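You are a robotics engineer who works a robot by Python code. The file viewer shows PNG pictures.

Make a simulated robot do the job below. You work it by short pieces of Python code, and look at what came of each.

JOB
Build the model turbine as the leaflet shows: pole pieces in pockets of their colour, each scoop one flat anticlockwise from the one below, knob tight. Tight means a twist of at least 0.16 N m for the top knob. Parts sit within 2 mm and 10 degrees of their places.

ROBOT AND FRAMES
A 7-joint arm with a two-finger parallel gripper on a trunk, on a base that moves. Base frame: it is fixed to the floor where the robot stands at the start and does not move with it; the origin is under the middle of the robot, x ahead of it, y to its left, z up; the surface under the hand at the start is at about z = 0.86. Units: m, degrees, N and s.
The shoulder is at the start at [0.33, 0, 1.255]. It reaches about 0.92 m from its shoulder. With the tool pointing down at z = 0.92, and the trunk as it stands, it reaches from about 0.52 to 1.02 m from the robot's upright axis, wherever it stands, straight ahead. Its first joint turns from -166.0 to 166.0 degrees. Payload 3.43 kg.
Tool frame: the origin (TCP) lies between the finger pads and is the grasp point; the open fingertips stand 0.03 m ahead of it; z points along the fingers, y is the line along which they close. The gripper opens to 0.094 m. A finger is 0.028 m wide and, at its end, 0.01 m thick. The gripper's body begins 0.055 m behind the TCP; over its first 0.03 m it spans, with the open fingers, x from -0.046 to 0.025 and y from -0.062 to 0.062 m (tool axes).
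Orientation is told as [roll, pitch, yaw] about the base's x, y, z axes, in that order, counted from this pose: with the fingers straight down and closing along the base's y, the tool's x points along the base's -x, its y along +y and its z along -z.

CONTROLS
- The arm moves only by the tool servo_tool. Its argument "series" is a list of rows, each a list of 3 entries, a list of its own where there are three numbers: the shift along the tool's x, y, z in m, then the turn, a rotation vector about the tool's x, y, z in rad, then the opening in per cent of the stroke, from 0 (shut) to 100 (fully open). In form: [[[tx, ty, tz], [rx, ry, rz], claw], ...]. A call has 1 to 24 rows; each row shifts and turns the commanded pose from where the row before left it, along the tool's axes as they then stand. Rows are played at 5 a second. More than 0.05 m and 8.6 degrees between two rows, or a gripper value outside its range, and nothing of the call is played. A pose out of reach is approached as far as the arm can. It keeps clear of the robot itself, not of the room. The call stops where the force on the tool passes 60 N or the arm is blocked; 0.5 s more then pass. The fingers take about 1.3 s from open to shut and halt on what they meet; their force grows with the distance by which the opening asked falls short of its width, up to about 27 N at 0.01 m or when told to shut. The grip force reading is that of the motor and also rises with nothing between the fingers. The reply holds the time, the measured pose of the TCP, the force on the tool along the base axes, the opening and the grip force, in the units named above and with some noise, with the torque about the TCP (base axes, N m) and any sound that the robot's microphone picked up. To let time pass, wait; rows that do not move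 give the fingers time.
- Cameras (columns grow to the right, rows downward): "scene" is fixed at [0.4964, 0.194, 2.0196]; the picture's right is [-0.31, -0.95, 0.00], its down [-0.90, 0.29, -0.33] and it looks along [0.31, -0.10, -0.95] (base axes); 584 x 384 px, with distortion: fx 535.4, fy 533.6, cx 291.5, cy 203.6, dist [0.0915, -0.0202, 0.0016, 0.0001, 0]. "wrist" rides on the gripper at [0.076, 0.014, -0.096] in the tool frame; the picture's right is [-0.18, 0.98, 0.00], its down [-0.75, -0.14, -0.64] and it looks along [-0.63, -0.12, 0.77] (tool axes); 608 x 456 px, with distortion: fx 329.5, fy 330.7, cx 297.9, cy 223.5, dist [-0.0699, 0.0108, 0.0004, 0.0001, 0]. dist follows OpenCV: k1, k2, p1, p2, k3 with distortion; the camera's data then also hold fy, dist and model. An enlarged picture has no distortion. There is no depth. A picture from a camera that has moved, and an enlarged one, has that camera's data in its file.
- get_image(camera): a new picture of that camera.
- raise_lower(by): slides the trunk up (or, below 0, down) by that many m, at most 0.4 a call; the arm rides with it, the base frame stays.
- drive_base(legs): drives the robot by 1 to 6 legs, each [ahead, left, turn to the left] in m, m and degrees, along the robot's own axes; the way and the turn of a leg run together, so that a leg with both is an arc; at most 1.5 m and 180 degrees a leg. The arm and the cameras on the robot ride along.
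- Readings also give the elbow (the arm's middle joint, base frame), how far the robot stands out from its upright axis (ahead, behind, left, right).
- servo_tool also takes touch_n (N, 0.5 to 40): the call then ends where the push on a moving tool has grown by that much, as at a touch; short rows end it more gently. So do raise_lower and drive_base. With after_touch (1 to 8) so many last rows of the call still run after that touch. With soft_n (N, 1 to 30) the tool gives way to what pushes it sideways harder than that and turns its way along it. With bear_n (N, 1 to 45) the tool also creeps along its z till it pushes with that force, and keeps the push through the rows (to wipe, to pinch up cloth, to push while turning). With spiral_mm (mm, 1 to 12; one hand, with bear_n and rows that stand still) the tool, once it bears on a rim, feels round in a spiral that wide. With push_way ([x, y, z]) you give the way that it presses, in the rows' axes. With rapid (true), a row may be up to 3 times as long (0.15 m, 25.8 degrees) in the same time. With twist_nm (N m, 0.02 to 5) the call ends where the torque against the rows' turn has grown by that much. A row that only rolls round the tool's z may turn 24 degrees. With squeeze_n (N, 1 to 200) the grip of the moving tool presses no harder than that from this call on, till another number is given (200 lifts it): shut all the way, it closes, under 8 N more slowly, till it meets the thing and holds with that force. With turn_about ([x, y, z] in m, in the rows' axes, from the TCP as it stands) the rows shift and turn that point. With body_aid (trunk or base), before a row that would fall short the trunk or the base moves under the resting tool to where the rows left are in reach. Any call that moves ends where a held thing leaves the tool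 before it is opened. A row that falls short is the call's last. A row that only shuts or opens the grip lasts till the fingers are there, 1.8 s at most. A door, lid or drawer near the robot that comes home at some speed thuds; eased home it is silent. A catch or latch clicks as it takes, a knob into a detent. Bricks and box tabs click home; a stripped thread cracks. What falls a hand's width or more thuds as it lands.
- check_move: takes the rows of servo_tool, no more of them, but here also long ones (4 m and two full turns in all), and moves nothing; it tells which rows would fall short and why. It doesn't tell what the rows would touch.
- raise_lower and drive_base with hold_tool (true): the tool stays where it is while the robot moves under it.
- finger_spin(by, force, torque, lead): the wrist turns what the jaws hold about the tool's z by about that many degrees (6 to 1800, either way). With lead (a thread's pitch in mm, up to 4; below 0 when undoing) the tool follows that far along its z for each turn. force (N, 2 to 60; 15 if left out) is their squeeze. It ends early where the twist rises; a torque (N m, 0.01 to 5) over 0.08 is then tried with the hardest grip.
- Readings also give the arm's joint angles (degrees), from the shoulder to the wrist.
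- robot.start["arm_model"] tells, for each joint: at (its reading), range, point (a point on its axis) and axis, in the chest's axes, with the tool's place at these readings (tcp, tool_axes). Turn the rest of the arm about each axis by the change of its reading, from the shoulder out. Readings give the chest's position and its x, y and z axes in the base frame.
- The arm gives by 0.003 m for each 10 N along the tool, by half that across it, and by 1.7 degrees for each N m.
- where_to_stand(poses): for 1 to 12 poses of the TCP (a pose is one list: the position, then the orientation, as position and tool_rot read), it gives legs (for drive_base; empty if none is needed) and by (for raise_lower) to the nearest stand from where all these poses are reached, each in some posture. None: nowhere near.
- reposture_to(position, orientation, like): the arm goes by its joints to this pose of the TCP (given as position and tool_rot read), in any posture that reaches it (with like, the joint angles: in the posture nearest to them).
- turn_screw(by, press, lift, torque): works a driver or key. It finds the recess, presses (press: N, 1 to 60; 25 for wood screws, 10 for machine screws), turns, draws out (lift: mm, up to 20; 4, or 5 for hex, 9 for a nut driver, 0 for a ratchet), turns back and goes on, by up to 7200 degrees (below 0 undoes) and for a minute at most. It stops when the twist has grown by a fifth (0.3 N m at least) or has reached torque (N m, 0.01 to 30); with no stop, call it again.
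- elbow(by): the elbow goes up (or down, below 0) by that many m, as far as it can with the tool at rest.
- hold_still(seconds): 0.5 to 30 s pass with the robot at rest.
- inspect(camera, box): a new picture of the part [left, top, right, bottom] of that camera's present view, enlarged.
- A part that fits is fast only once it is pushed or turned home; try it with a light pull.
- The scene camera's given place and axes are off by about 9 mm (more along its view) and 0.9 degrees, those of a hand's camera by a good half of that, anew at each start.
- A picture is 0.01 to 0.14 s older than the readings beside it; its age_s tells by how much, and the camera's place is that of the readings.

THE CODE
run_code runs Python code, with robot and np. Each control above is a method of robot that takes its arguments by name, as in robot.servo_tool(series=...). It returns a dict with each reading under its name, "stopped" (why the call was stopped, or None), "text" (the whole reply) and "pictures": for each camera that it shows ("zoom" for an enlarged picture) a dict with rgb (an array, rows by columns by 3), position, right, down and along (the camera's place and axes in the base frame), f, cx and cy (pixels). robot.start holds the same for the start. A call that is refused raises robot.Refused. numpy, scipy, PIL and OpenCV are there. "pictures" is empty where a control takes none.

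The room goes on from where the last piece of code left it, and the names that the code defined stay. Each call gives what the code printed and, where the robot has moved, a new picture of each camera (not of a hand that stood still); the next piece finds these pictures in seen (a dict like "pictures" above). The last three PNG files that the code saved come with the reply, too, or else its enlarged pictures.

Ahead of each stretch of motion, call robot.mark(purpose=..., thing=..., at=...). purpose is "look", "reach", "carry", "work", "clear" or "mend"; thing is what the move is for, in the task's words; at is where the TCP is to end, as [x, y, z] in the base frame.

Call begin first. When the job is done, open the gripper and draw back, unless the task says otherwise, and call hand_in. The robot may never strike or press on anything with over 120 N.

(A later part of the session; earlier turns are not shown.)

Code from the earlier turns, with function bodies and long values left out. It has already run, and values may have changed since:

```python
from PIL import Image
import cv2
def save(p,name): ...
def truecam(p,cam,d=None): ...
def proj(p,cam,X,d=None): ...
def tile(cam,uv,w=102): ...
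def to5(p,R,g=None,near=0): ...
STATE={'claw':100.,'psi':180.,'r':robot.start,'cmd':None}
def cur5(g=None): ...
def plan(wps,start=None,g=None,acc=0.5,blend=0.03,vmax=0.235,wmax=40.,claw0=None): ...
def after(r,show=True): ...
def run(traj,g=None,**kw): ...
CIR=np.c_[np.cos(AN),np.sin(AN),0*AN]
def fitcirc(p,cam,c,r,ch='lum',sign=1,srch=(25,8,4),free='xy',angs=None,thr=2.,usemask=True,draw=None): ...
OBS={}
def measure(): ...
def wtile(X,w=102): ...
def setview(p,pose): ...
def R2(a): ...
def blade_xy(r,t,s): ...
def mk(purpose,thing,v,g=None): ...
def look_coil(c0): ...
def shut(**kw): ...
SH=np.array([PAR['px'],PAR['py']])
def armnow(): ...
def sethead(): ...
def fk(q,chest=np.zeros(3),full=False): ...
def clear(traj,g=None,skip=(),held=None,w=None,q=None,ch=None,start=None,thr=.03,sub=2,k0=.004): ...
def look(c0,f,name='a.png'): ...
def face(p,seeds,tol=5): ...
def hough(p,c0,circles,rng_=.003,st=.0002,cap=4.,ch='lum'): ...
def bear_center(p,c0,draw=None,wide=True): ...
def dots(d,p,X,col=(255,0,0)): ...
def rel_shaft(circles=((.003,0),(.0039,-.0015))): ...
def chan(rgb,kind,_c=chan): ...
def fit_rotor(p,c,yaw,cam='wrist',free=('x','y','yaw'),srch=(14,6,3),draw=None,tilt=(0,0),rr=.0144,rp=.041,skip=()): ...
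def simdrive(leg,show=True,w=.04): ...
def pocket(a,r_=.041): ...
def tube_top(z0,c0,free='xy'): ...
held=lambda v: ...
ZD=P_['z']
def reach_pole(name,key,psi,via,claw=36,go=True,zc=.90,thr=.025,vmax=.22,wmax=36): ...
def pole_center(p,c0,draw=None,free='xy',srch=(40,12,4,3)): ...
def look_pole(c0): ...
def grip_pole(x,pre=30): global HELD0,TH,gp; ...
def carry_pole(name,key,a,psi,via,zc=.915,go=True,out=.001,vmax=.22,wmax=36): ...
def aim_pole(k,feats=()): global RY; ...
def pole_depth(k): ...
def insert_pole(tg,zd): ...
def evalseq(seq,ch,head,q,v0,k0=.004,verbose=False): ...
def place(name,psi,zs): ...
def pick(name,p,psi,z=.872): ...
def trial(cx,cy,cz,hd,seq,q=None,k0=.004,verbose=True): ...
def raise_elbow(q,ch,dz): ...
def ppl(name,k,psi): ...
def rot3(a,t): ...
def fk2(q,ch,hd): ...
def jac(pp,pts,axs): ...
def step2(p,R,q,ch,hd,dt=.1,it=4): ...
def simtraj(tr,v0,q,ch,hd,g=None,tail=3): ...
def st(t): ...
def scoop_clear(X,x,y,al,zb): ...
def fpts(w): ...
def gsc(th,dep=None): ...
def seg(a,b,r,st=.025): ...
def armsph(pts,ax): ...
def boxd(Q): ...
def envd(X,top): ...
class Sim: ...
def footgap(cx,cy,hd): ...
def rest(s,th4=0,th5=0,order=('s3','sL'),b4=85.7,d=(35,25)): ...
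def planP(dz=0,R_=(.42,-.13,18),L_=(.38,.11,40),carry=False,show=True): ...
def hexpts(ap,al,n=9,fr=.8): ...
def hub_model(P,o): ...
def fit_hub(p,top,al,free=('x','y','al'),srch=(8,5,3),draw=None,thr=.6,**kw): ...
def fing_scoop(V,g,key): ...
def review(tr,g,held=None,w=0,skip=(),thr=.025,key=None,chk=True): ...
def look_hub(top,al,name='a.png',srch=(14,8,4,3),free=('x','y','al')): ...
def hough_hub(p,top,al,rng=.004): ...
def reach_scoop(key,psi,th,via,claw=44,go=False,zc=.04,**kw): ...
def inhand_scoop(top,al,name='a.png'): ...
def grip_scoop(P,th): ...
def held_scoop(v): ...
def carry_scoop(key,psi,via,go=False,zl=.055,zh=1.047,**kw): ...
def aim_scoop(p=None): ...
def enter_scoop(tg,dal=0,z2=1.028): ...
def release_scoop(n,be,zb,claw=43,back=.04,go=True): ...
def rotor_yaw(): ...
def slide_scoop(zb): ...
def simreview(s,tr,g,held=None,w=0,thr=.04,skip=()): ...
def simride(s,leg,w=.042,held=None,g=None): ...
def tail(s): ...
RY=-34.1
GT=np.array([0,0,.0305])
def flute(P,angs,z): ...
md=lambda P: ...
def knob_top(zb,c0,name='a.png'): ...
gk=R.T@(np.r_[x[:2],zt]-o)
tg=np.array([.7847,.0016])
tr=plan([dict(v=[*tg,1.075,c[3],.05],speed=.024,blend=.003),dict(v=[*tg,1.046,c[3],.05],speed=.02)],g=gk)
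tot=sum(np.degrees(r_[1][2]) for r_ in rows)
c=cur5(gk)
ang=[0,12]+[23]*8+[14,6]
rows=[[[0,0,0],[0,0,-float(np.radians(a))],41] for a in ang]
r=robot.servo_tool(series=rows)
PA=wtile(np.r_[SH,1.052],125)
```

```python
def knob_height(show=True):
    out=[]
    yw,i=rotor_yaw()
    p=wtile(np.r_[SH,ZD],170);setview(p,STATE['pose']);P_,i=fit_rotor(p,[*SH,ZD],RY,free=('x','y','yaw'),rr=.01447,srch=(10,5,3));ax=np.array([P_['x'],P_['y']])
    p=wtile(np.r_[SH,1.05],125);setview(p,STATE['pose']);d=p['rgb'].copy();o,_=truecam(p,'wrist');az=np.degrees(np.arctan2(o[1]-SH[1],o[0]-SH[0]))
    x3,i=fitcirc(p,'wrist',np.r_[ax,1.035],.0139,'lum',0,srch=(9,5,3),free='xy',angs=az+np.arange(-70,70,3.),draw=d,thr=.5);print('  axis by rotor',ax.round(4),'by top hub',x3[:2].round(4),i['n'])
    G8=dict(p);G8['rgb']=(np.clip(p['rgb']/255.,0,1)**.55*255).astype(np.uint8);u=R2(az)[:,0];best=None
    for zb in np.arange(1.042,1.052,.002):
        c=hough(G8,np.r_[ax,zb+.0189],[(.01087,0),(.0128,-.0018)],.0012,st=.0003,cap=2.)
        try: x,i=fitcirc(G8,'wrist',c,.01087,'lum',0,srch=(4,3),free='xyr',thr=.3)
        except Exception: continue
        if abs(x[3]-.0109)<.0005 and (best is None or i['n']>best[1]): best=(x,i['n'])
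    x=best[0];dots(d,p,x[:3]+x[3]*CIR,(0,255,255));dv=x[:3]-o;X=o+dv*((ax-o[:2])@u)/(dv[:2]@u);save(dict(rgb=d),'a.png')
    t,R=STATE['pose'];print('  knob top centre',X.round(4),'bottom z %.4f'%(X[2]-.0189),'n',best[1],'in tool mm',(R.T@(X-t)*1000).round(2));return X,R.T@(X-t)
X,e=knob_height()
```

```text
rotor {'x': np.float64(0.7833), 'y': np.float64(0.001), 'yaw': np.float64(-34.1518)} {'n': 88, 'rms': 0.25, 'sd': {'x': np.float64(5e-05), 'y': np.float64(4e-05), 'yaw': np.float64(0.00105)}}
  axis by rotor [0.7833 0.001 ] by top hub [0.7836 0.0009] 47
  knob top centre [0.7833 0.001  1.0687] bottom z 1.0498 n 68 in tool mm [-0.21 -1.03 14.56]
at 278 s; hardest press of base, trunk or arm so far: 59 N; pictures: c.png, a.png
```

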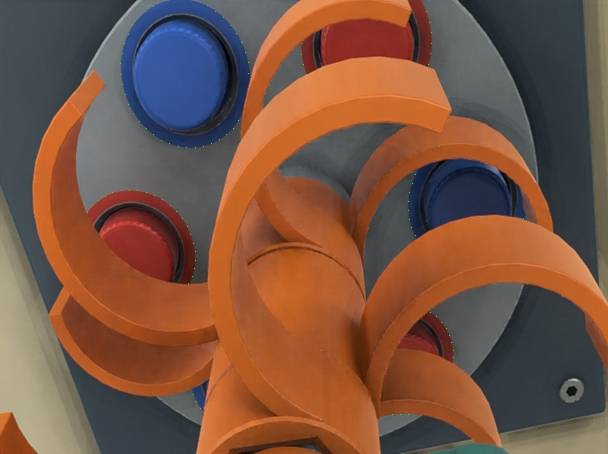

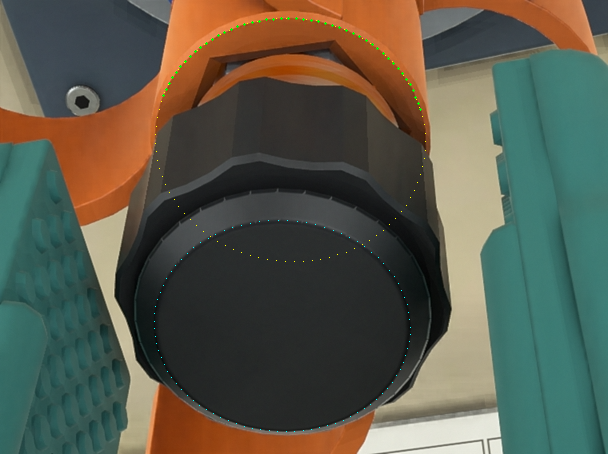

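```python
r=robot.servo_tool(series=[[[0,-.0008,0],[0,0,0],37]]);STATE['claw']=37;after(r)
r=robot.finger_spin(by=1800,force=15,torque=.22,lead=1.25);print(r['text'])
STATE['r']=r;measure();STATE['psi']=float(to5(*STATE['pose'],near=130)[3]);after(r);print(cur5(gk))
X,e=knob_height()
```

```text
t 278.4 stop None G [  0.799    0.0007   1.0532 178.0771  -0.3007] F [0.2, 0.6, -0.5] T [-0.03, -0.03, -0.01] w 0.0347 ff 0.1 q [1.2, 91.8, 86.4, 107.6, -92.5, -93.0, -66.8] chest [0.378, 0.1121, 1.2551]
   >> ["joints allow a turn about the tool's z of: [230.0, -100.0]", 'hardest press of base, trunk or arm so far: 59 N', 'stops so far: 1']
t: 340.3
position: [0.7846, 0.002, 1.0789]
tool_rot: [-0.3, 0.0, 147.7]
force: [-0.2, 0.4, -0.3]
mean force: [-0.36, 0.14, -0.44]
ft_torque: [-0.02, -0.03, -0.01]
width: 0.0447
finger_force: 0.1
joint angles: [3.8, 75.1, 72.6, 107.9, -80.1, -110.9, 144.9]
elbow: [0.6878, 0.2973, 1.1729]
trunk travel left (down, up): [-0.451, 0.159]
robot x, y, heading: [0.1271, -0.1009, 40.1]
stands out: [0.761, 0.45, 0.319, 0.449]
chest position: [0.3783, 0.1122, 1.2586]
chest axes: [[0.764, 0.6453, -0.0002], [-0.6453, 0.764, 0.0], [0.0002, 0.0001, 1.0]]
hardest press of base, trunk or arm so far: 59 N
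stops so far: 1
fingers rolled: 1110.0
strokes: 7
t 340.3 stop None G [  0.7728   0.0091   1.0489 -32.307   -0.008 ] F [-0.2, 0.4, -0.3] T [-0.02, -0.03, -0.01] w 0.0447 ff 0.1 q [3.8, 75.1, 72.6, 107.9, -80.1, -110.9, 144.9] chest [0.3783, 0.1122, 1.2586]
   >> ['mean force: [-0.36, 0.14, -0.44]', 'hardest press of base, trunk or arm so far: 59 N', 'stops so far: 1', 'fingers rolled: 1110.0', 'strokes: 7']
[  0.7846   0.002    1.0454 -32.307   -0.008 ]
  rotor {'x': np.float64(0.7844), 'y': np.float64(0.0018), 'yaw': np.float64(-34.1178)} {'n': 105, 'rms': 0.22, 'sd': {'x': np.float64(3e-05), 'y': np.float64(4e-05), 'yaw': np.float64(0.00083)}}
  axis by rotor [0.7844 0.0018] by top hub [0.7847 0.0016] 47
  knob top centre [0.7842 0.0017 1.0653] bottom z 1.0464 n 81 in tool mm [-0.37 -0.   14.09]
at 340 s; hardest press of base, trunk or arm so far: 59 N; pictures: scene, wrist, c.png, a.png
```

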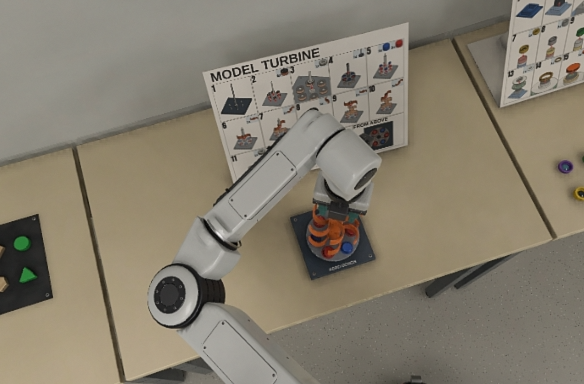

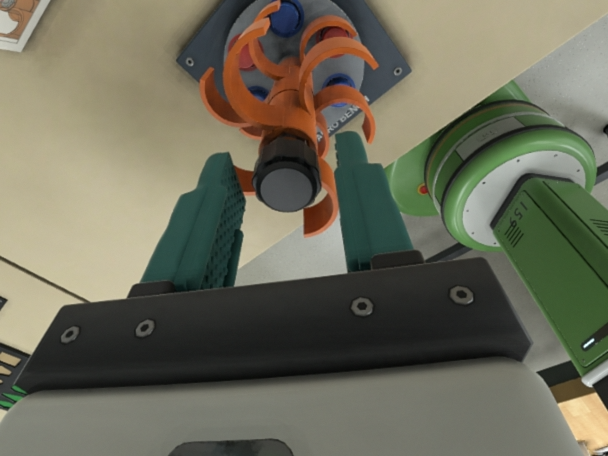

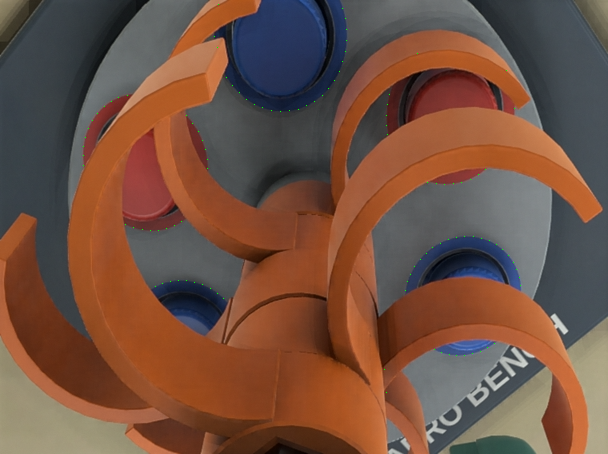

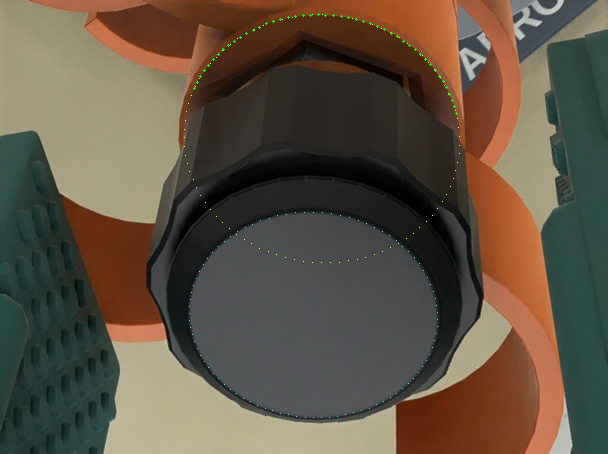

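```python
ang=[10]+[23]*8+[14,6];print(sum(ang))
rows=[[[0,0,0],[0,0,-float(np.radians(a))],42] for a in ang]
r=robot.servo_tool(series=rows);STATE['psi']+=sum(ang);STATE['claw']=42;after(r);print(cur5(gk))
X,e=knob_height()
if np.hypot(e[0]+.0002,e[1]+.00015)<.0009 and not r['stopped']:
    r=robot.finger_spin(by=1080,force=15,torque=.22,lead=1.25);print(r['text'])
    STATE['r']=r;measure();STATE['psi']=float(to5(*STATE['pose'],near=90)[3]);after(r,show=False);print(cur5(gk))
    X,e=knob_height()
```

```text
214
t 342.9 stop None G [  0.7979   0.0009   1.0479 181.9927  -0.3084] F [-0.4, 0.1, 0.8] T [0.01, 0.03, 0.02] w 0.0401 ff 0.0 q [1.5, 88.8, 83.5, 107.8, -90.5, -96.6, -71.1] chest [0.3785, 0.1117, 1.2487]
   >> ["joints allow a turn about the tool's z of: [240.0, -100.0]", 'hardest press of base, trunk or arm so far: 59 N', 'stops so far: 1']
[  0.7841   0.       1.0443 181.9927  -0.3084]
  rotor {'x': np.float64(0.7852), 'y': np.float64(0.0015), 'yaw': np.float64(-34.0174)} {'n': 96, 'rms': 0.22, 'sd': {'x': np.float64(4e-05), 'y': np.float64(3e-05), 'yaw': np.float64(0.00104)}}
  axis by rotor [0.7852 0.0015] by top hub [0.7854 0.0013] 47
  knob top centre [0.7852 0.0013 1.0647] bottom z 1.0458 n 72 in tool mm [-1.47  0.92 13.58]
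at 343 s; hardest press of base, trunk or arm so far: 59 N; pictures: scene, wrist, c.png, a.png
```

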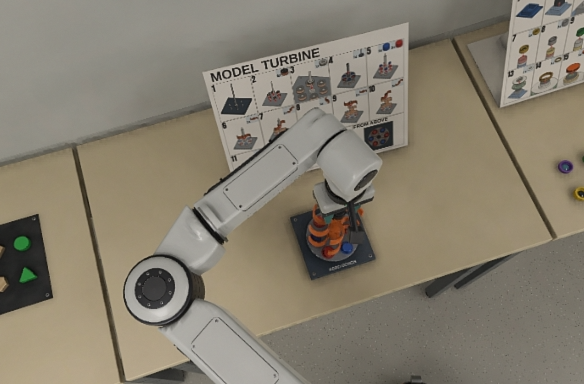

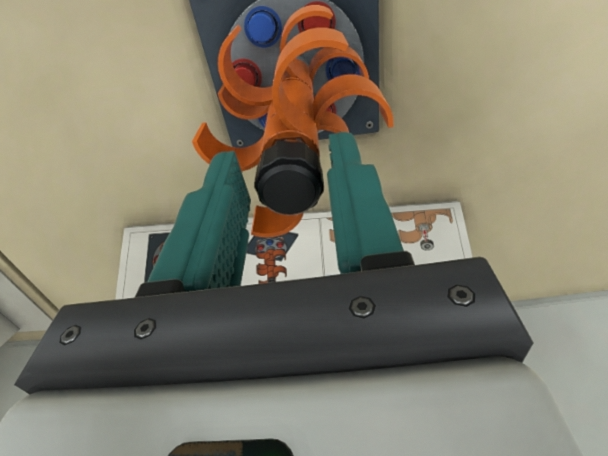

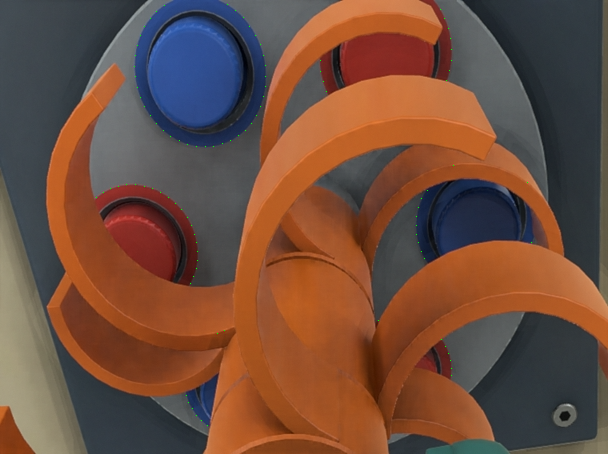

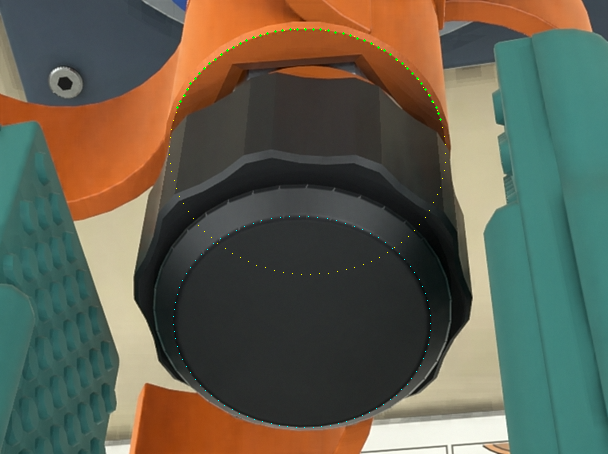

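```python
r=robot.servo_tool(series=[[[-.0011,.0009,0],[0,0,0],38]]);STATE['claw']=38;after(r)
X,e=knob_height()
if np.hypot(e[0]+.0002,e[1]+.00015)<.0012:
    r=robot.finger_spin(by=1080,force=15,torque=.22,lead=1.25);print(r['text'])
    STATE['r']=r;measure();STATE['psi']=float(to5(*STATE['pose'],near=90)[3]);after(r,show=False);print(cur5(gk))
    X,e=knob_height()
```

```text
t 343.5 stop None G [  0.799    0.0007   1.0485 182.0606  -0.3313] F [-0.7, -0.3, 1.0] T [0.05, 0.01, 0.01] w 0.036 ff 0.1 q [1.6, 88.8, 83.4, 107.5, -90.6, -96.6, -70.9] chest [0.3785, 0.1118, 1.2487]
   >> ["joints allow a turn about the tool's z of: [240.0, -100.0]", 'hardest press of base, trunk or arm so far: 59 N', 'stops so far: 1']
  rotor {'x': np.float64(0.7854), 'y': np.float64(0.0012), 'yaw': np.float64(-34.0804)} {'n': 98, 'rms': 0.2, 'sd': {'x': np.float64(4e-05), 'y': np.float64(3e-05), 'yaw': np.float64(0.00102)}}
  axis by rotor [0.7854 0.0011] by top hub [0.7854 0.001 ] 47
  knob top centre [0.7853 0.001  1.0646] bottom z 1.0457 n 68 in tool mm [-0.47  0.82 14.34]
t: 356.9
position: [0.7851, 0.0021, 1.0798]
tool_rot: [0.0, 0.1, -93.4]
force: [0.6, -0.3, -0.2]
mean force: [-0.07, -0.11, 0.02]
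ft_torque: [0.0, -0.04, -0.02]
width: 0.0447
finger_force: 0.0
joint angles: [1.8, 85.6, 80.7, 107.5, -88.4, -100.3, 25.0]
elbow: [0.6906, 0.313, 1.2271]
trunk travel left (down, up): [-0.444, 0.166]
robot x, y, heading: [0.1271, -0.1009, 40.1]
stands out: [0.766, 0.45, 0.319, 0.411]
chest position: [0.3785, 0.1118, 1.2487]
chest axes: [[0.764, 0.6453, -0.0002], [-0.6453, 0.764, 0.0], [0.0002, 0.0001, 1.0]]
hardest press of base, trunk or arm so far: 59 N
stops so far: 1
fingers rolled: 84.0
strokes: 3
stopped: the twist at the wrist rose to the torque asked for
[ 0.7849  0.002   1.0453 86.504   0.1038]
  rotor {'x': np.float64(0.7848), 'y': np.float64(0.0012), 'yaw': np.float64(-33.9966)} {'n': 124, 'rms': 0.22, 'sd': {'x': np.float64(3e-05), 'y': np.float64(3e-05), 'yaw': np.float64(0.00077)}}
  axis by rotor [0.7848 0.0012] by top hub [0.7852 0.0009] 47
  knob top centre [0.7848 0.0012 1.0655] bottom z 1.0466 n 69 in tool mm [-0.97 -0.49 13.7 ]
at 357 s; hardest press of base, trunk or arm so far: 59 N; pictures: scene, wrist, c.png, a.png
```

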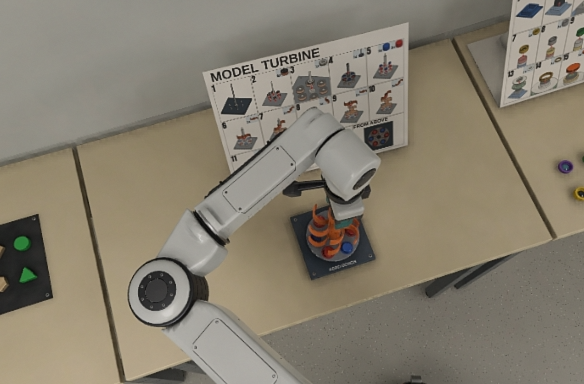

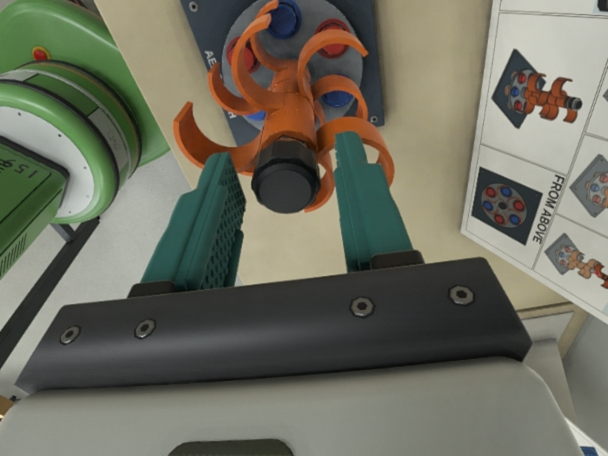

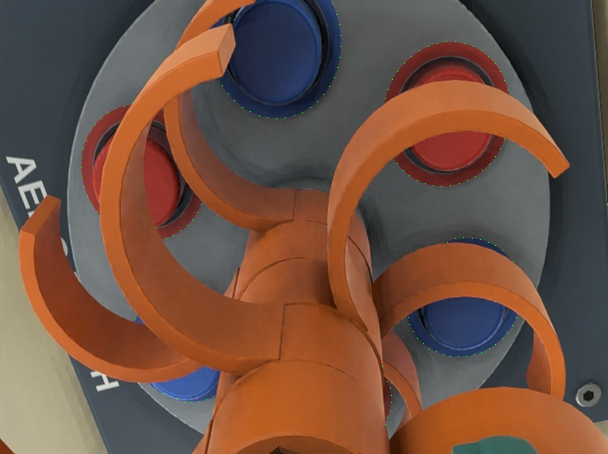

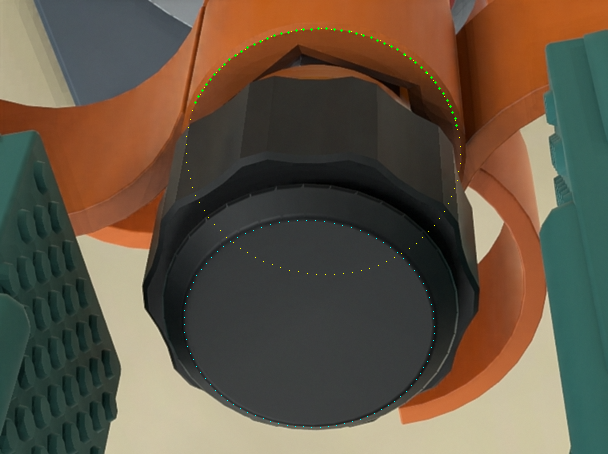

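```python
ri=robot.get_image(camera='wrist');print([k for k in ri.keys()]);print(ri['text'][:300])
PH0=tile('wrist',(288,178),110);setview(PH0,STATE['pose'])
r=shut();print(r['text'])
```

```text
['stopped', 'text', 'taken', 'pictures']
taken
t 357.9 stop None G [ 0.7841 -0.0123  1.0483 86.4927  0.0771] F [-0.1, 0.1, 0.8] T [-0.01, 0.02, 0.03] w 0.0285 ff 27.4 q [1.8, 85.5, 80.7, 107.5, -88.4, -100.3, 24.9] chest [0.3784, 0.1118, 1.2487]
   >> ['mean force: [-0.64, 0.33, 0.56]', "joints allow a turn about the tool's z of: [140.0, -190.0]", 'hardest press of base, trunk or arm so far: 59 N', 'stops so far: 1']
t: 357.9
position: [0.7848, 0.0016, 1.0794]
tool_rot: [-0.1, 0.1, -93.5]
force: [-0.1, 0.1, 0.8]
mean force: [-0.64, 0.33, 0.56]
ft_torque: [-0.01, 0.02, 0.03]
width: 0.0285
finger_force: 27.4
joint angles: [1.8, 85.5, 80.7, 107.5, -88.4, -100.3, 24.9]
elbow: [0.6909, 0.3133, 1.226]
joints allow a turn about the tool's z of: [140.0, -190.0]
trunk travel left (down, up): [-0.444, 0.166]
robot x, y, heading: [0.127, -0.1009, 40.1]
stands out: [0.766, 0.45, 0.319, 0.412]
chest position: [0.3784, 0.1118, 1.2487]
chest axes: [[0.764, 0.6452, -0.0002], [-0.6452, 0.764, 0.0], [0.0001, 0.0001, 1.0]]
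hardest press of base, trunk or arm so far: 59 N
stops so far: 1
at 358 s; hardest press of base, trunk or arm so far: 59 N; pictures: scene, wrist, 857_zoom.png
```

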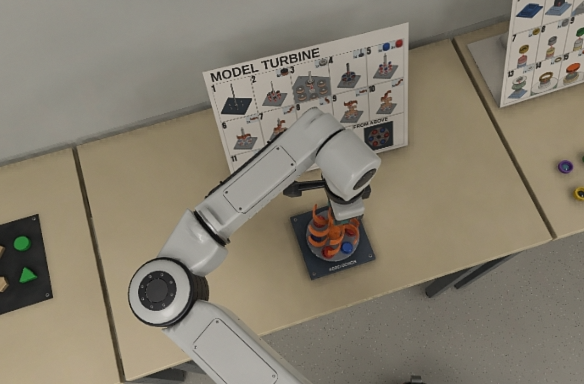

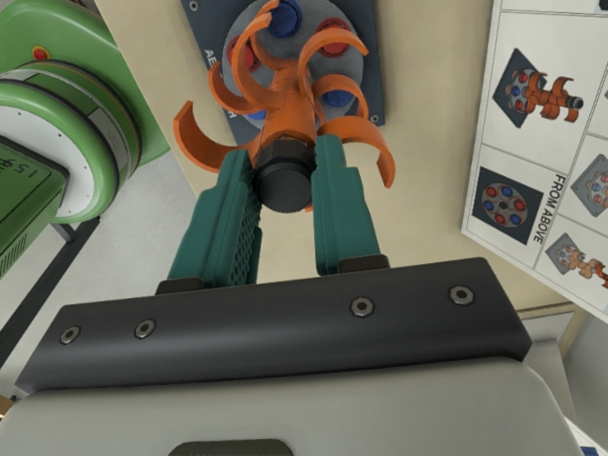

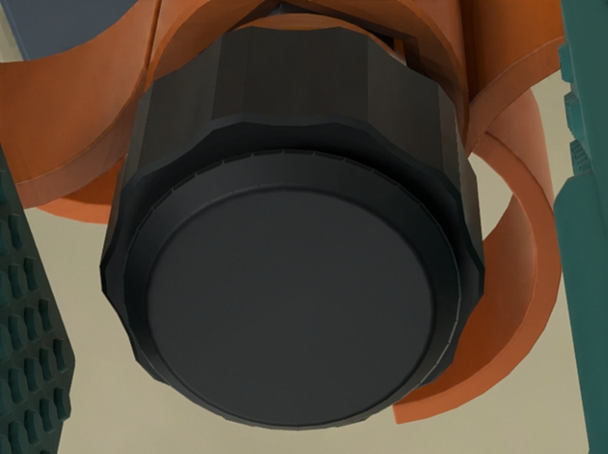

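```python
psi0=cur5()[3];j0=STATE['r']['joint angles'][6]
r=robot.servo_tool(series=[[[0,0,0],[0,0,float(np.radians(.3))],0]]*20,twist_nm=.22);after(r);print('turned',psi0-cur5()[3],'j7',r['joint angles'][6]-j0)
PH1=tile('wrist',(288,178),110);setview(PH1,STATE['pose'])
gam=lambda p:(np.clip(p['rgb']/255.,0,1)**.55*255).astype(np.uint8)
Image.fromarray(np.hstack([gam(PH0),gam(PH1)])).save('a.png')
```

```text
t 359.2 stop stopped in row 4: the torque grew by the amount asked; the commanded pose is now the measured one G [ 0.7835 -0.012   1.0487 86.1369  0.0209] F [-1.1, -2.1, 1.4] T [-0.02, 0.03, -0.09] w 0.0283 ff 27.0 q [1.3, 88.5, 83.5, 107.5, -90.5, -96.6, 25.3] chest [0.3786, 0.1132, 1.251]
   >> ["joints allow a turn about the tool's z of: [140.0, -200.0]", 'hardest press of base, trunk or arm so far: 59 N', 'stops so far: 1', 'stopped in row 4: the torque grew by the amount asked; the commanded pose is now the measured one']
turned 0.3558548142705149 j7 0.40000000000000213
at 359 s; hardest press of base, trunk or arm so far: 59 N; pictures: scene, wrist, a.png
```

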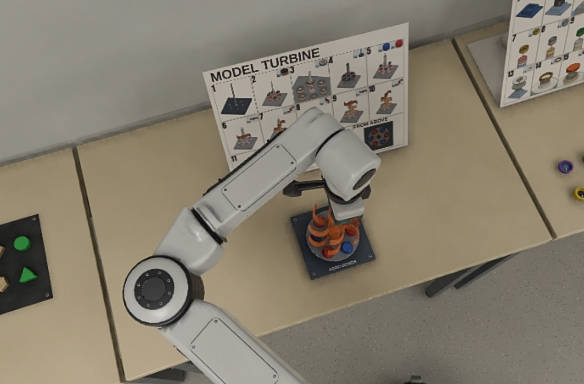

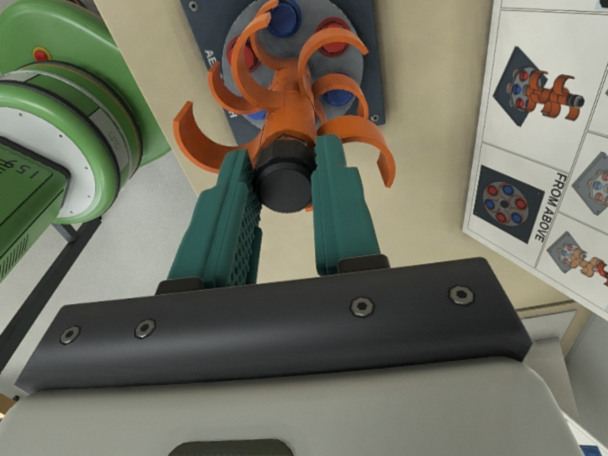

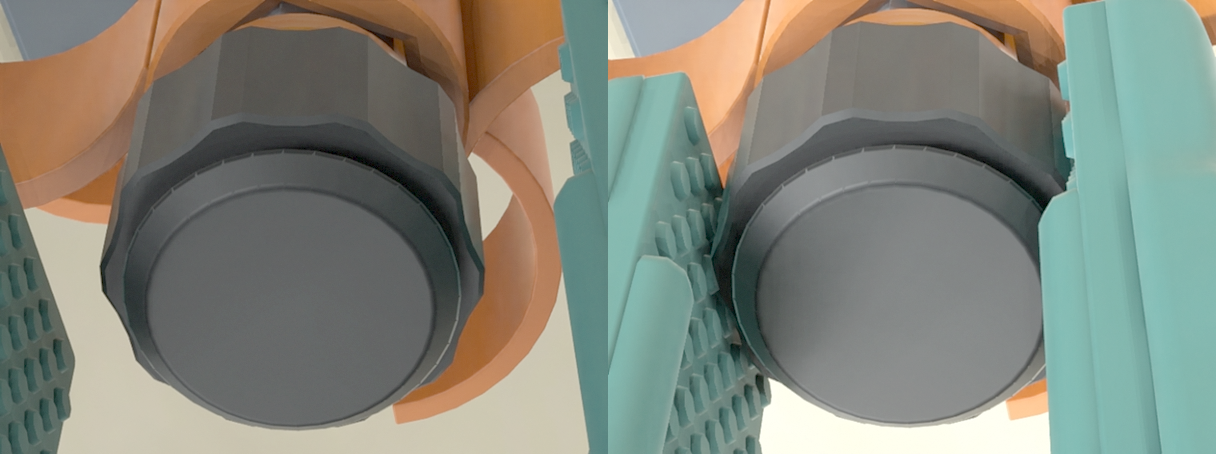

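```python
OBS['knobT']=[(*SH,.0152,1.0655)]
c=cur5(GT);end=[.76,.105,1.15,100,0]
out=np.vstack([np.r_[c,48],plan([dict(v=[*c[:2],1.10,c[3],0],claw=70,blend=.02,speed=.12),dict(v=end,claw=100)],start=c,g=GT,claw0=48,vmax=.18)])
if review(out,GT,thr=.02):
    mk('clear','knob',end,GT);r=run(out,g=GT);armnow();print(r['text'])
    p=wtile(np.r_[SH,.97],230);setview(p,STATE['pose']);PE=p;Image.fromarray(p['rgb']).resize((1216,908),Image.LANCZOS).save('e.png')
    ps=robot.inspect(camera='scene',box=[280,180,400,290])['pictures']['zoom'];save(ps,'s.png')
```

```text
clear: fing-knobT 7@0, fing-bT 12@0, fing-st5 15@0, fing-rotor 17@0, fing-shaft 18@0 | rows 8
  arm [ -14.   95.   72.  111. -102. -104.   21.] err 0 head 29 mm 11(j6) {} 
check: every row is in reach
t 361.8 stop None G [ 0.7624  0.0898  1.1501 99.9945 -0.0955] F [-0.4, -0.1, 0.9] T [-0.02, -0.01, 0.0] w 0.094 ff 0.1 q [-16.3, 101.7, 77.1, 111.4, -105.8, -97.4, 22.7] chest [0.3785, 0.1118, 1.2493]
   >> ["joints allow a turn about the tool's z of: [150.0, -140.0]", 'hardest press of base, trunk or arm so far: 59 N', 'stops so far: 1']
   err mm/deg [-0.07 -1.44  0.1  -0.01 -0.1 ] rows 8
arm now {} elbow [0.6076, 0.3941, 1.3321]
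t: 361.8
position: [0.7598, 0.1022, 1.1804]
tool_rot: [-0.1, -0.1, -80.0]
force: [-0.4, -0.1, 0.9]
ft_torque: [-0.02, -0.01, 0.0]
width: 0.094
finger_force: 0.1
joint angles: [-16.3, 101.7, 77.1, 111.4, -105.8, -97.4, 22.7]
elbow: [0.6076, 0.3941, 1.3321]
joints allow a turn about the tool's z of: [150.0, -140.0]
trunk travel left (down, up): [-0.446, 0.164]
robot x, y, heading: [0.1271, -0.1009, 40.1]
stands out: [0.768, 0.45, 0.319, 0.322]
chest position: [0.3785, 0.1118, 1.2493]
chest axes: [[0.764, 0.6453, -0.0002], [-0.6453, 0.764, 0.0], [0.0001, 0.0001, 1.0]]
hardest press of base, trunk or arm so far: 59 N
stops so far: 1
at 362 s; hardest press of base, trunk or arm so far: 59 N; pictures: scene, wrist, e.png, s.png
```

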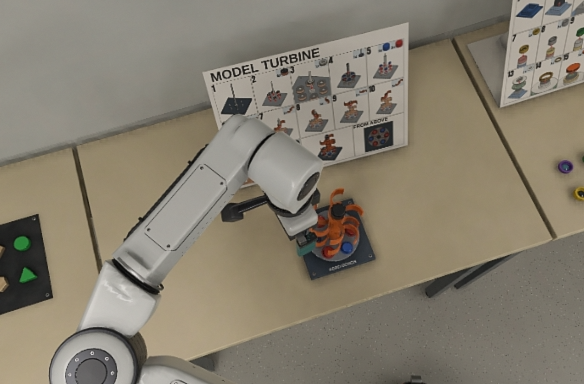

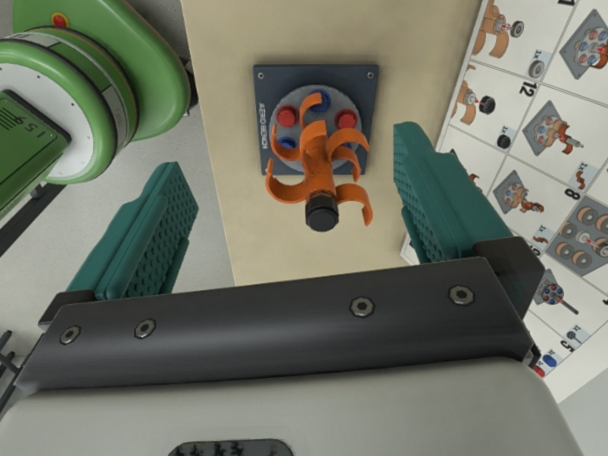

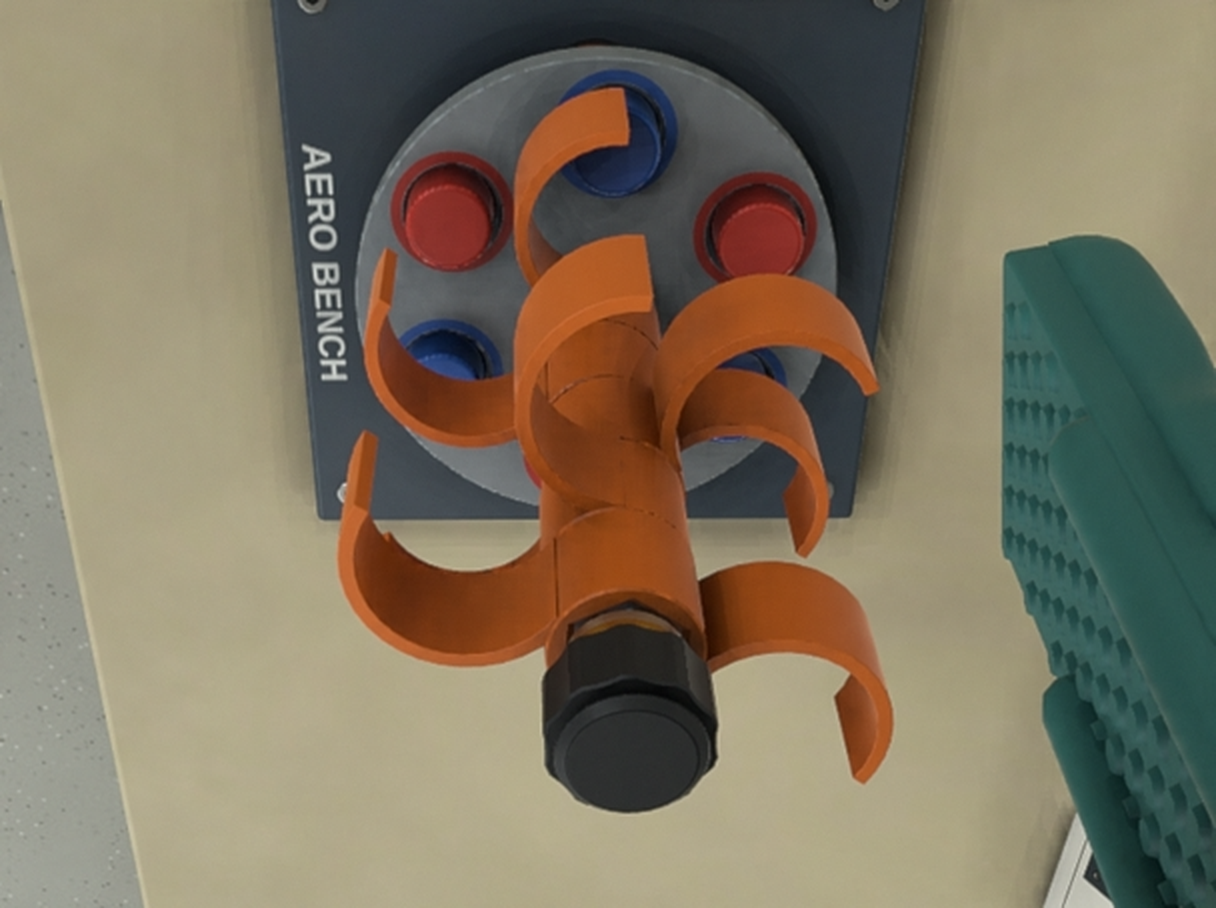

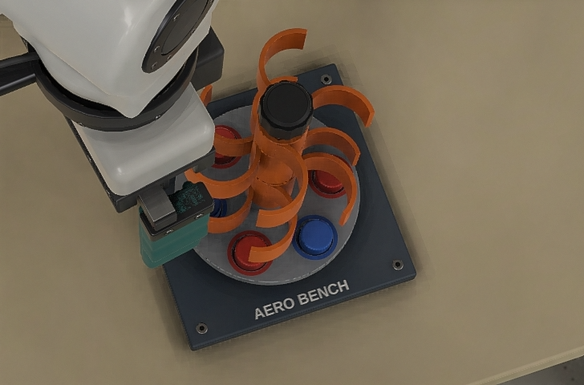

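```python
p=PE;d=p['rgb'].copy()
P_,i=fit_rotor(p,[*SH,ZD],RY,free=('x','y','z','yaw'),rr=.01447,srch=(8,4,3));print({k:round(P_[k],4) for k in('x','y','z','yaw')},i['n']);ax=np.array([P_['x'],P_['y']])
d=cv2.resize(d,None,fx=2,fy=2,interpolation=cv2.INTER_CUBIC)
def dd(X,col):
    for q in proj(p,'wrist',X): cv2.circle(d,(int(round(q[0]*2+.5)),int(round(q[1]*2+.5))),1,col,-1)
cols=[(255,255,0),(0,255,255),(0,255,0),(255,0,255),(255,255,255)]
for n in range(5):
    be=P_['yaw']+120+60*n;z=.905+.026*n+.0255
    for s_ in(1,-1):
        b=blade_xy(.02025,np.linspace(0,np.pi*.8,20),s_)@R2(be).T+ax;dd(np.c_[b,np.full(len(b),z)],cols[n])
for k in range(6): dd(np.r_[ax+.041*R2(P_['yaw']+60*k)[:,0],.9016]+.0095*CIR[::5],(255,255,255))
dd(np.r_[ax,1.065]+.0109*CIR[::4],(255,0,0));Image.fromarray(d).save('e.png')
a=robot.inspect(camera='scene',box=[300,95,410,170])['pictures']['zoom'];save(a,'l.png')
q=wtile(np.r_[SH,1.045],100);Image.fromarray(gam(q)).save('k.png')
```

```text
{'x': np.float64(0.7848), 'y': np.float64(0.001), 'z': np.float64(0.8934), 'yaw': np.float64(-34.0599)} 155
at 362 s; hardest press of base, trunk or arm so far: 59 N; pictures: e.png, l.png, k.png
```

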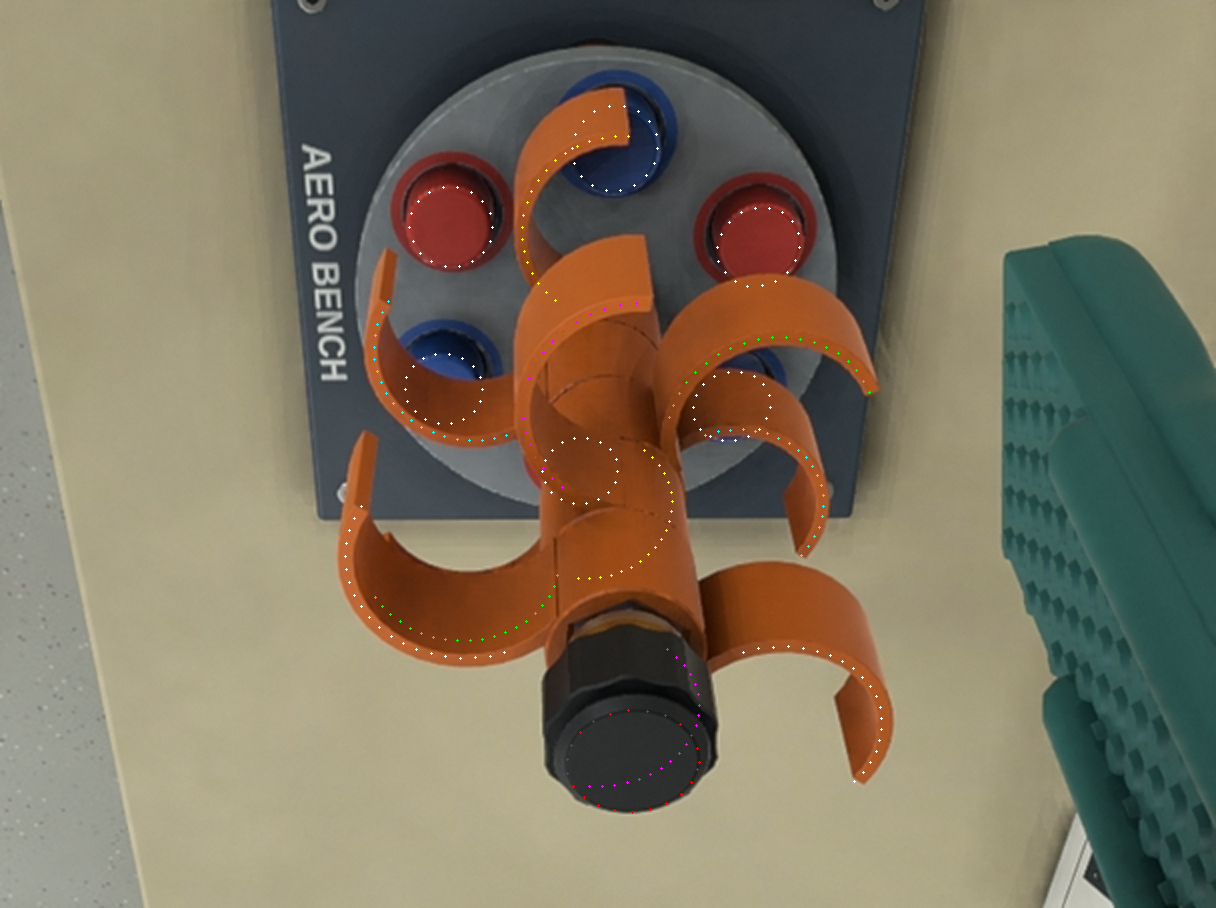

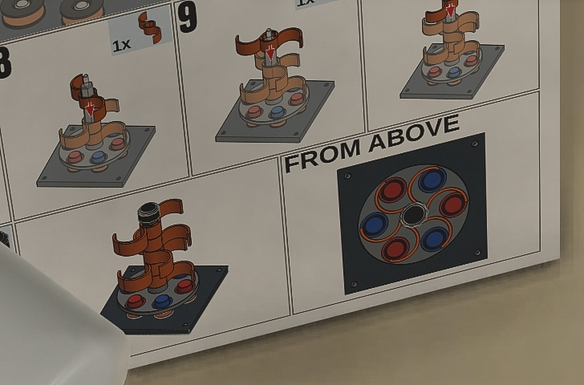

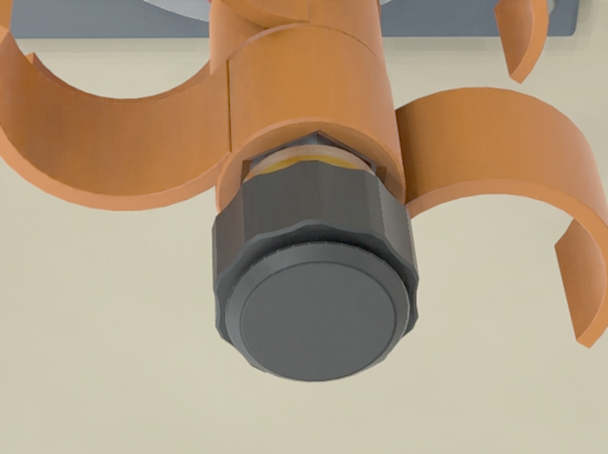

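Request:
hand_in()

```text
Handed in.
```

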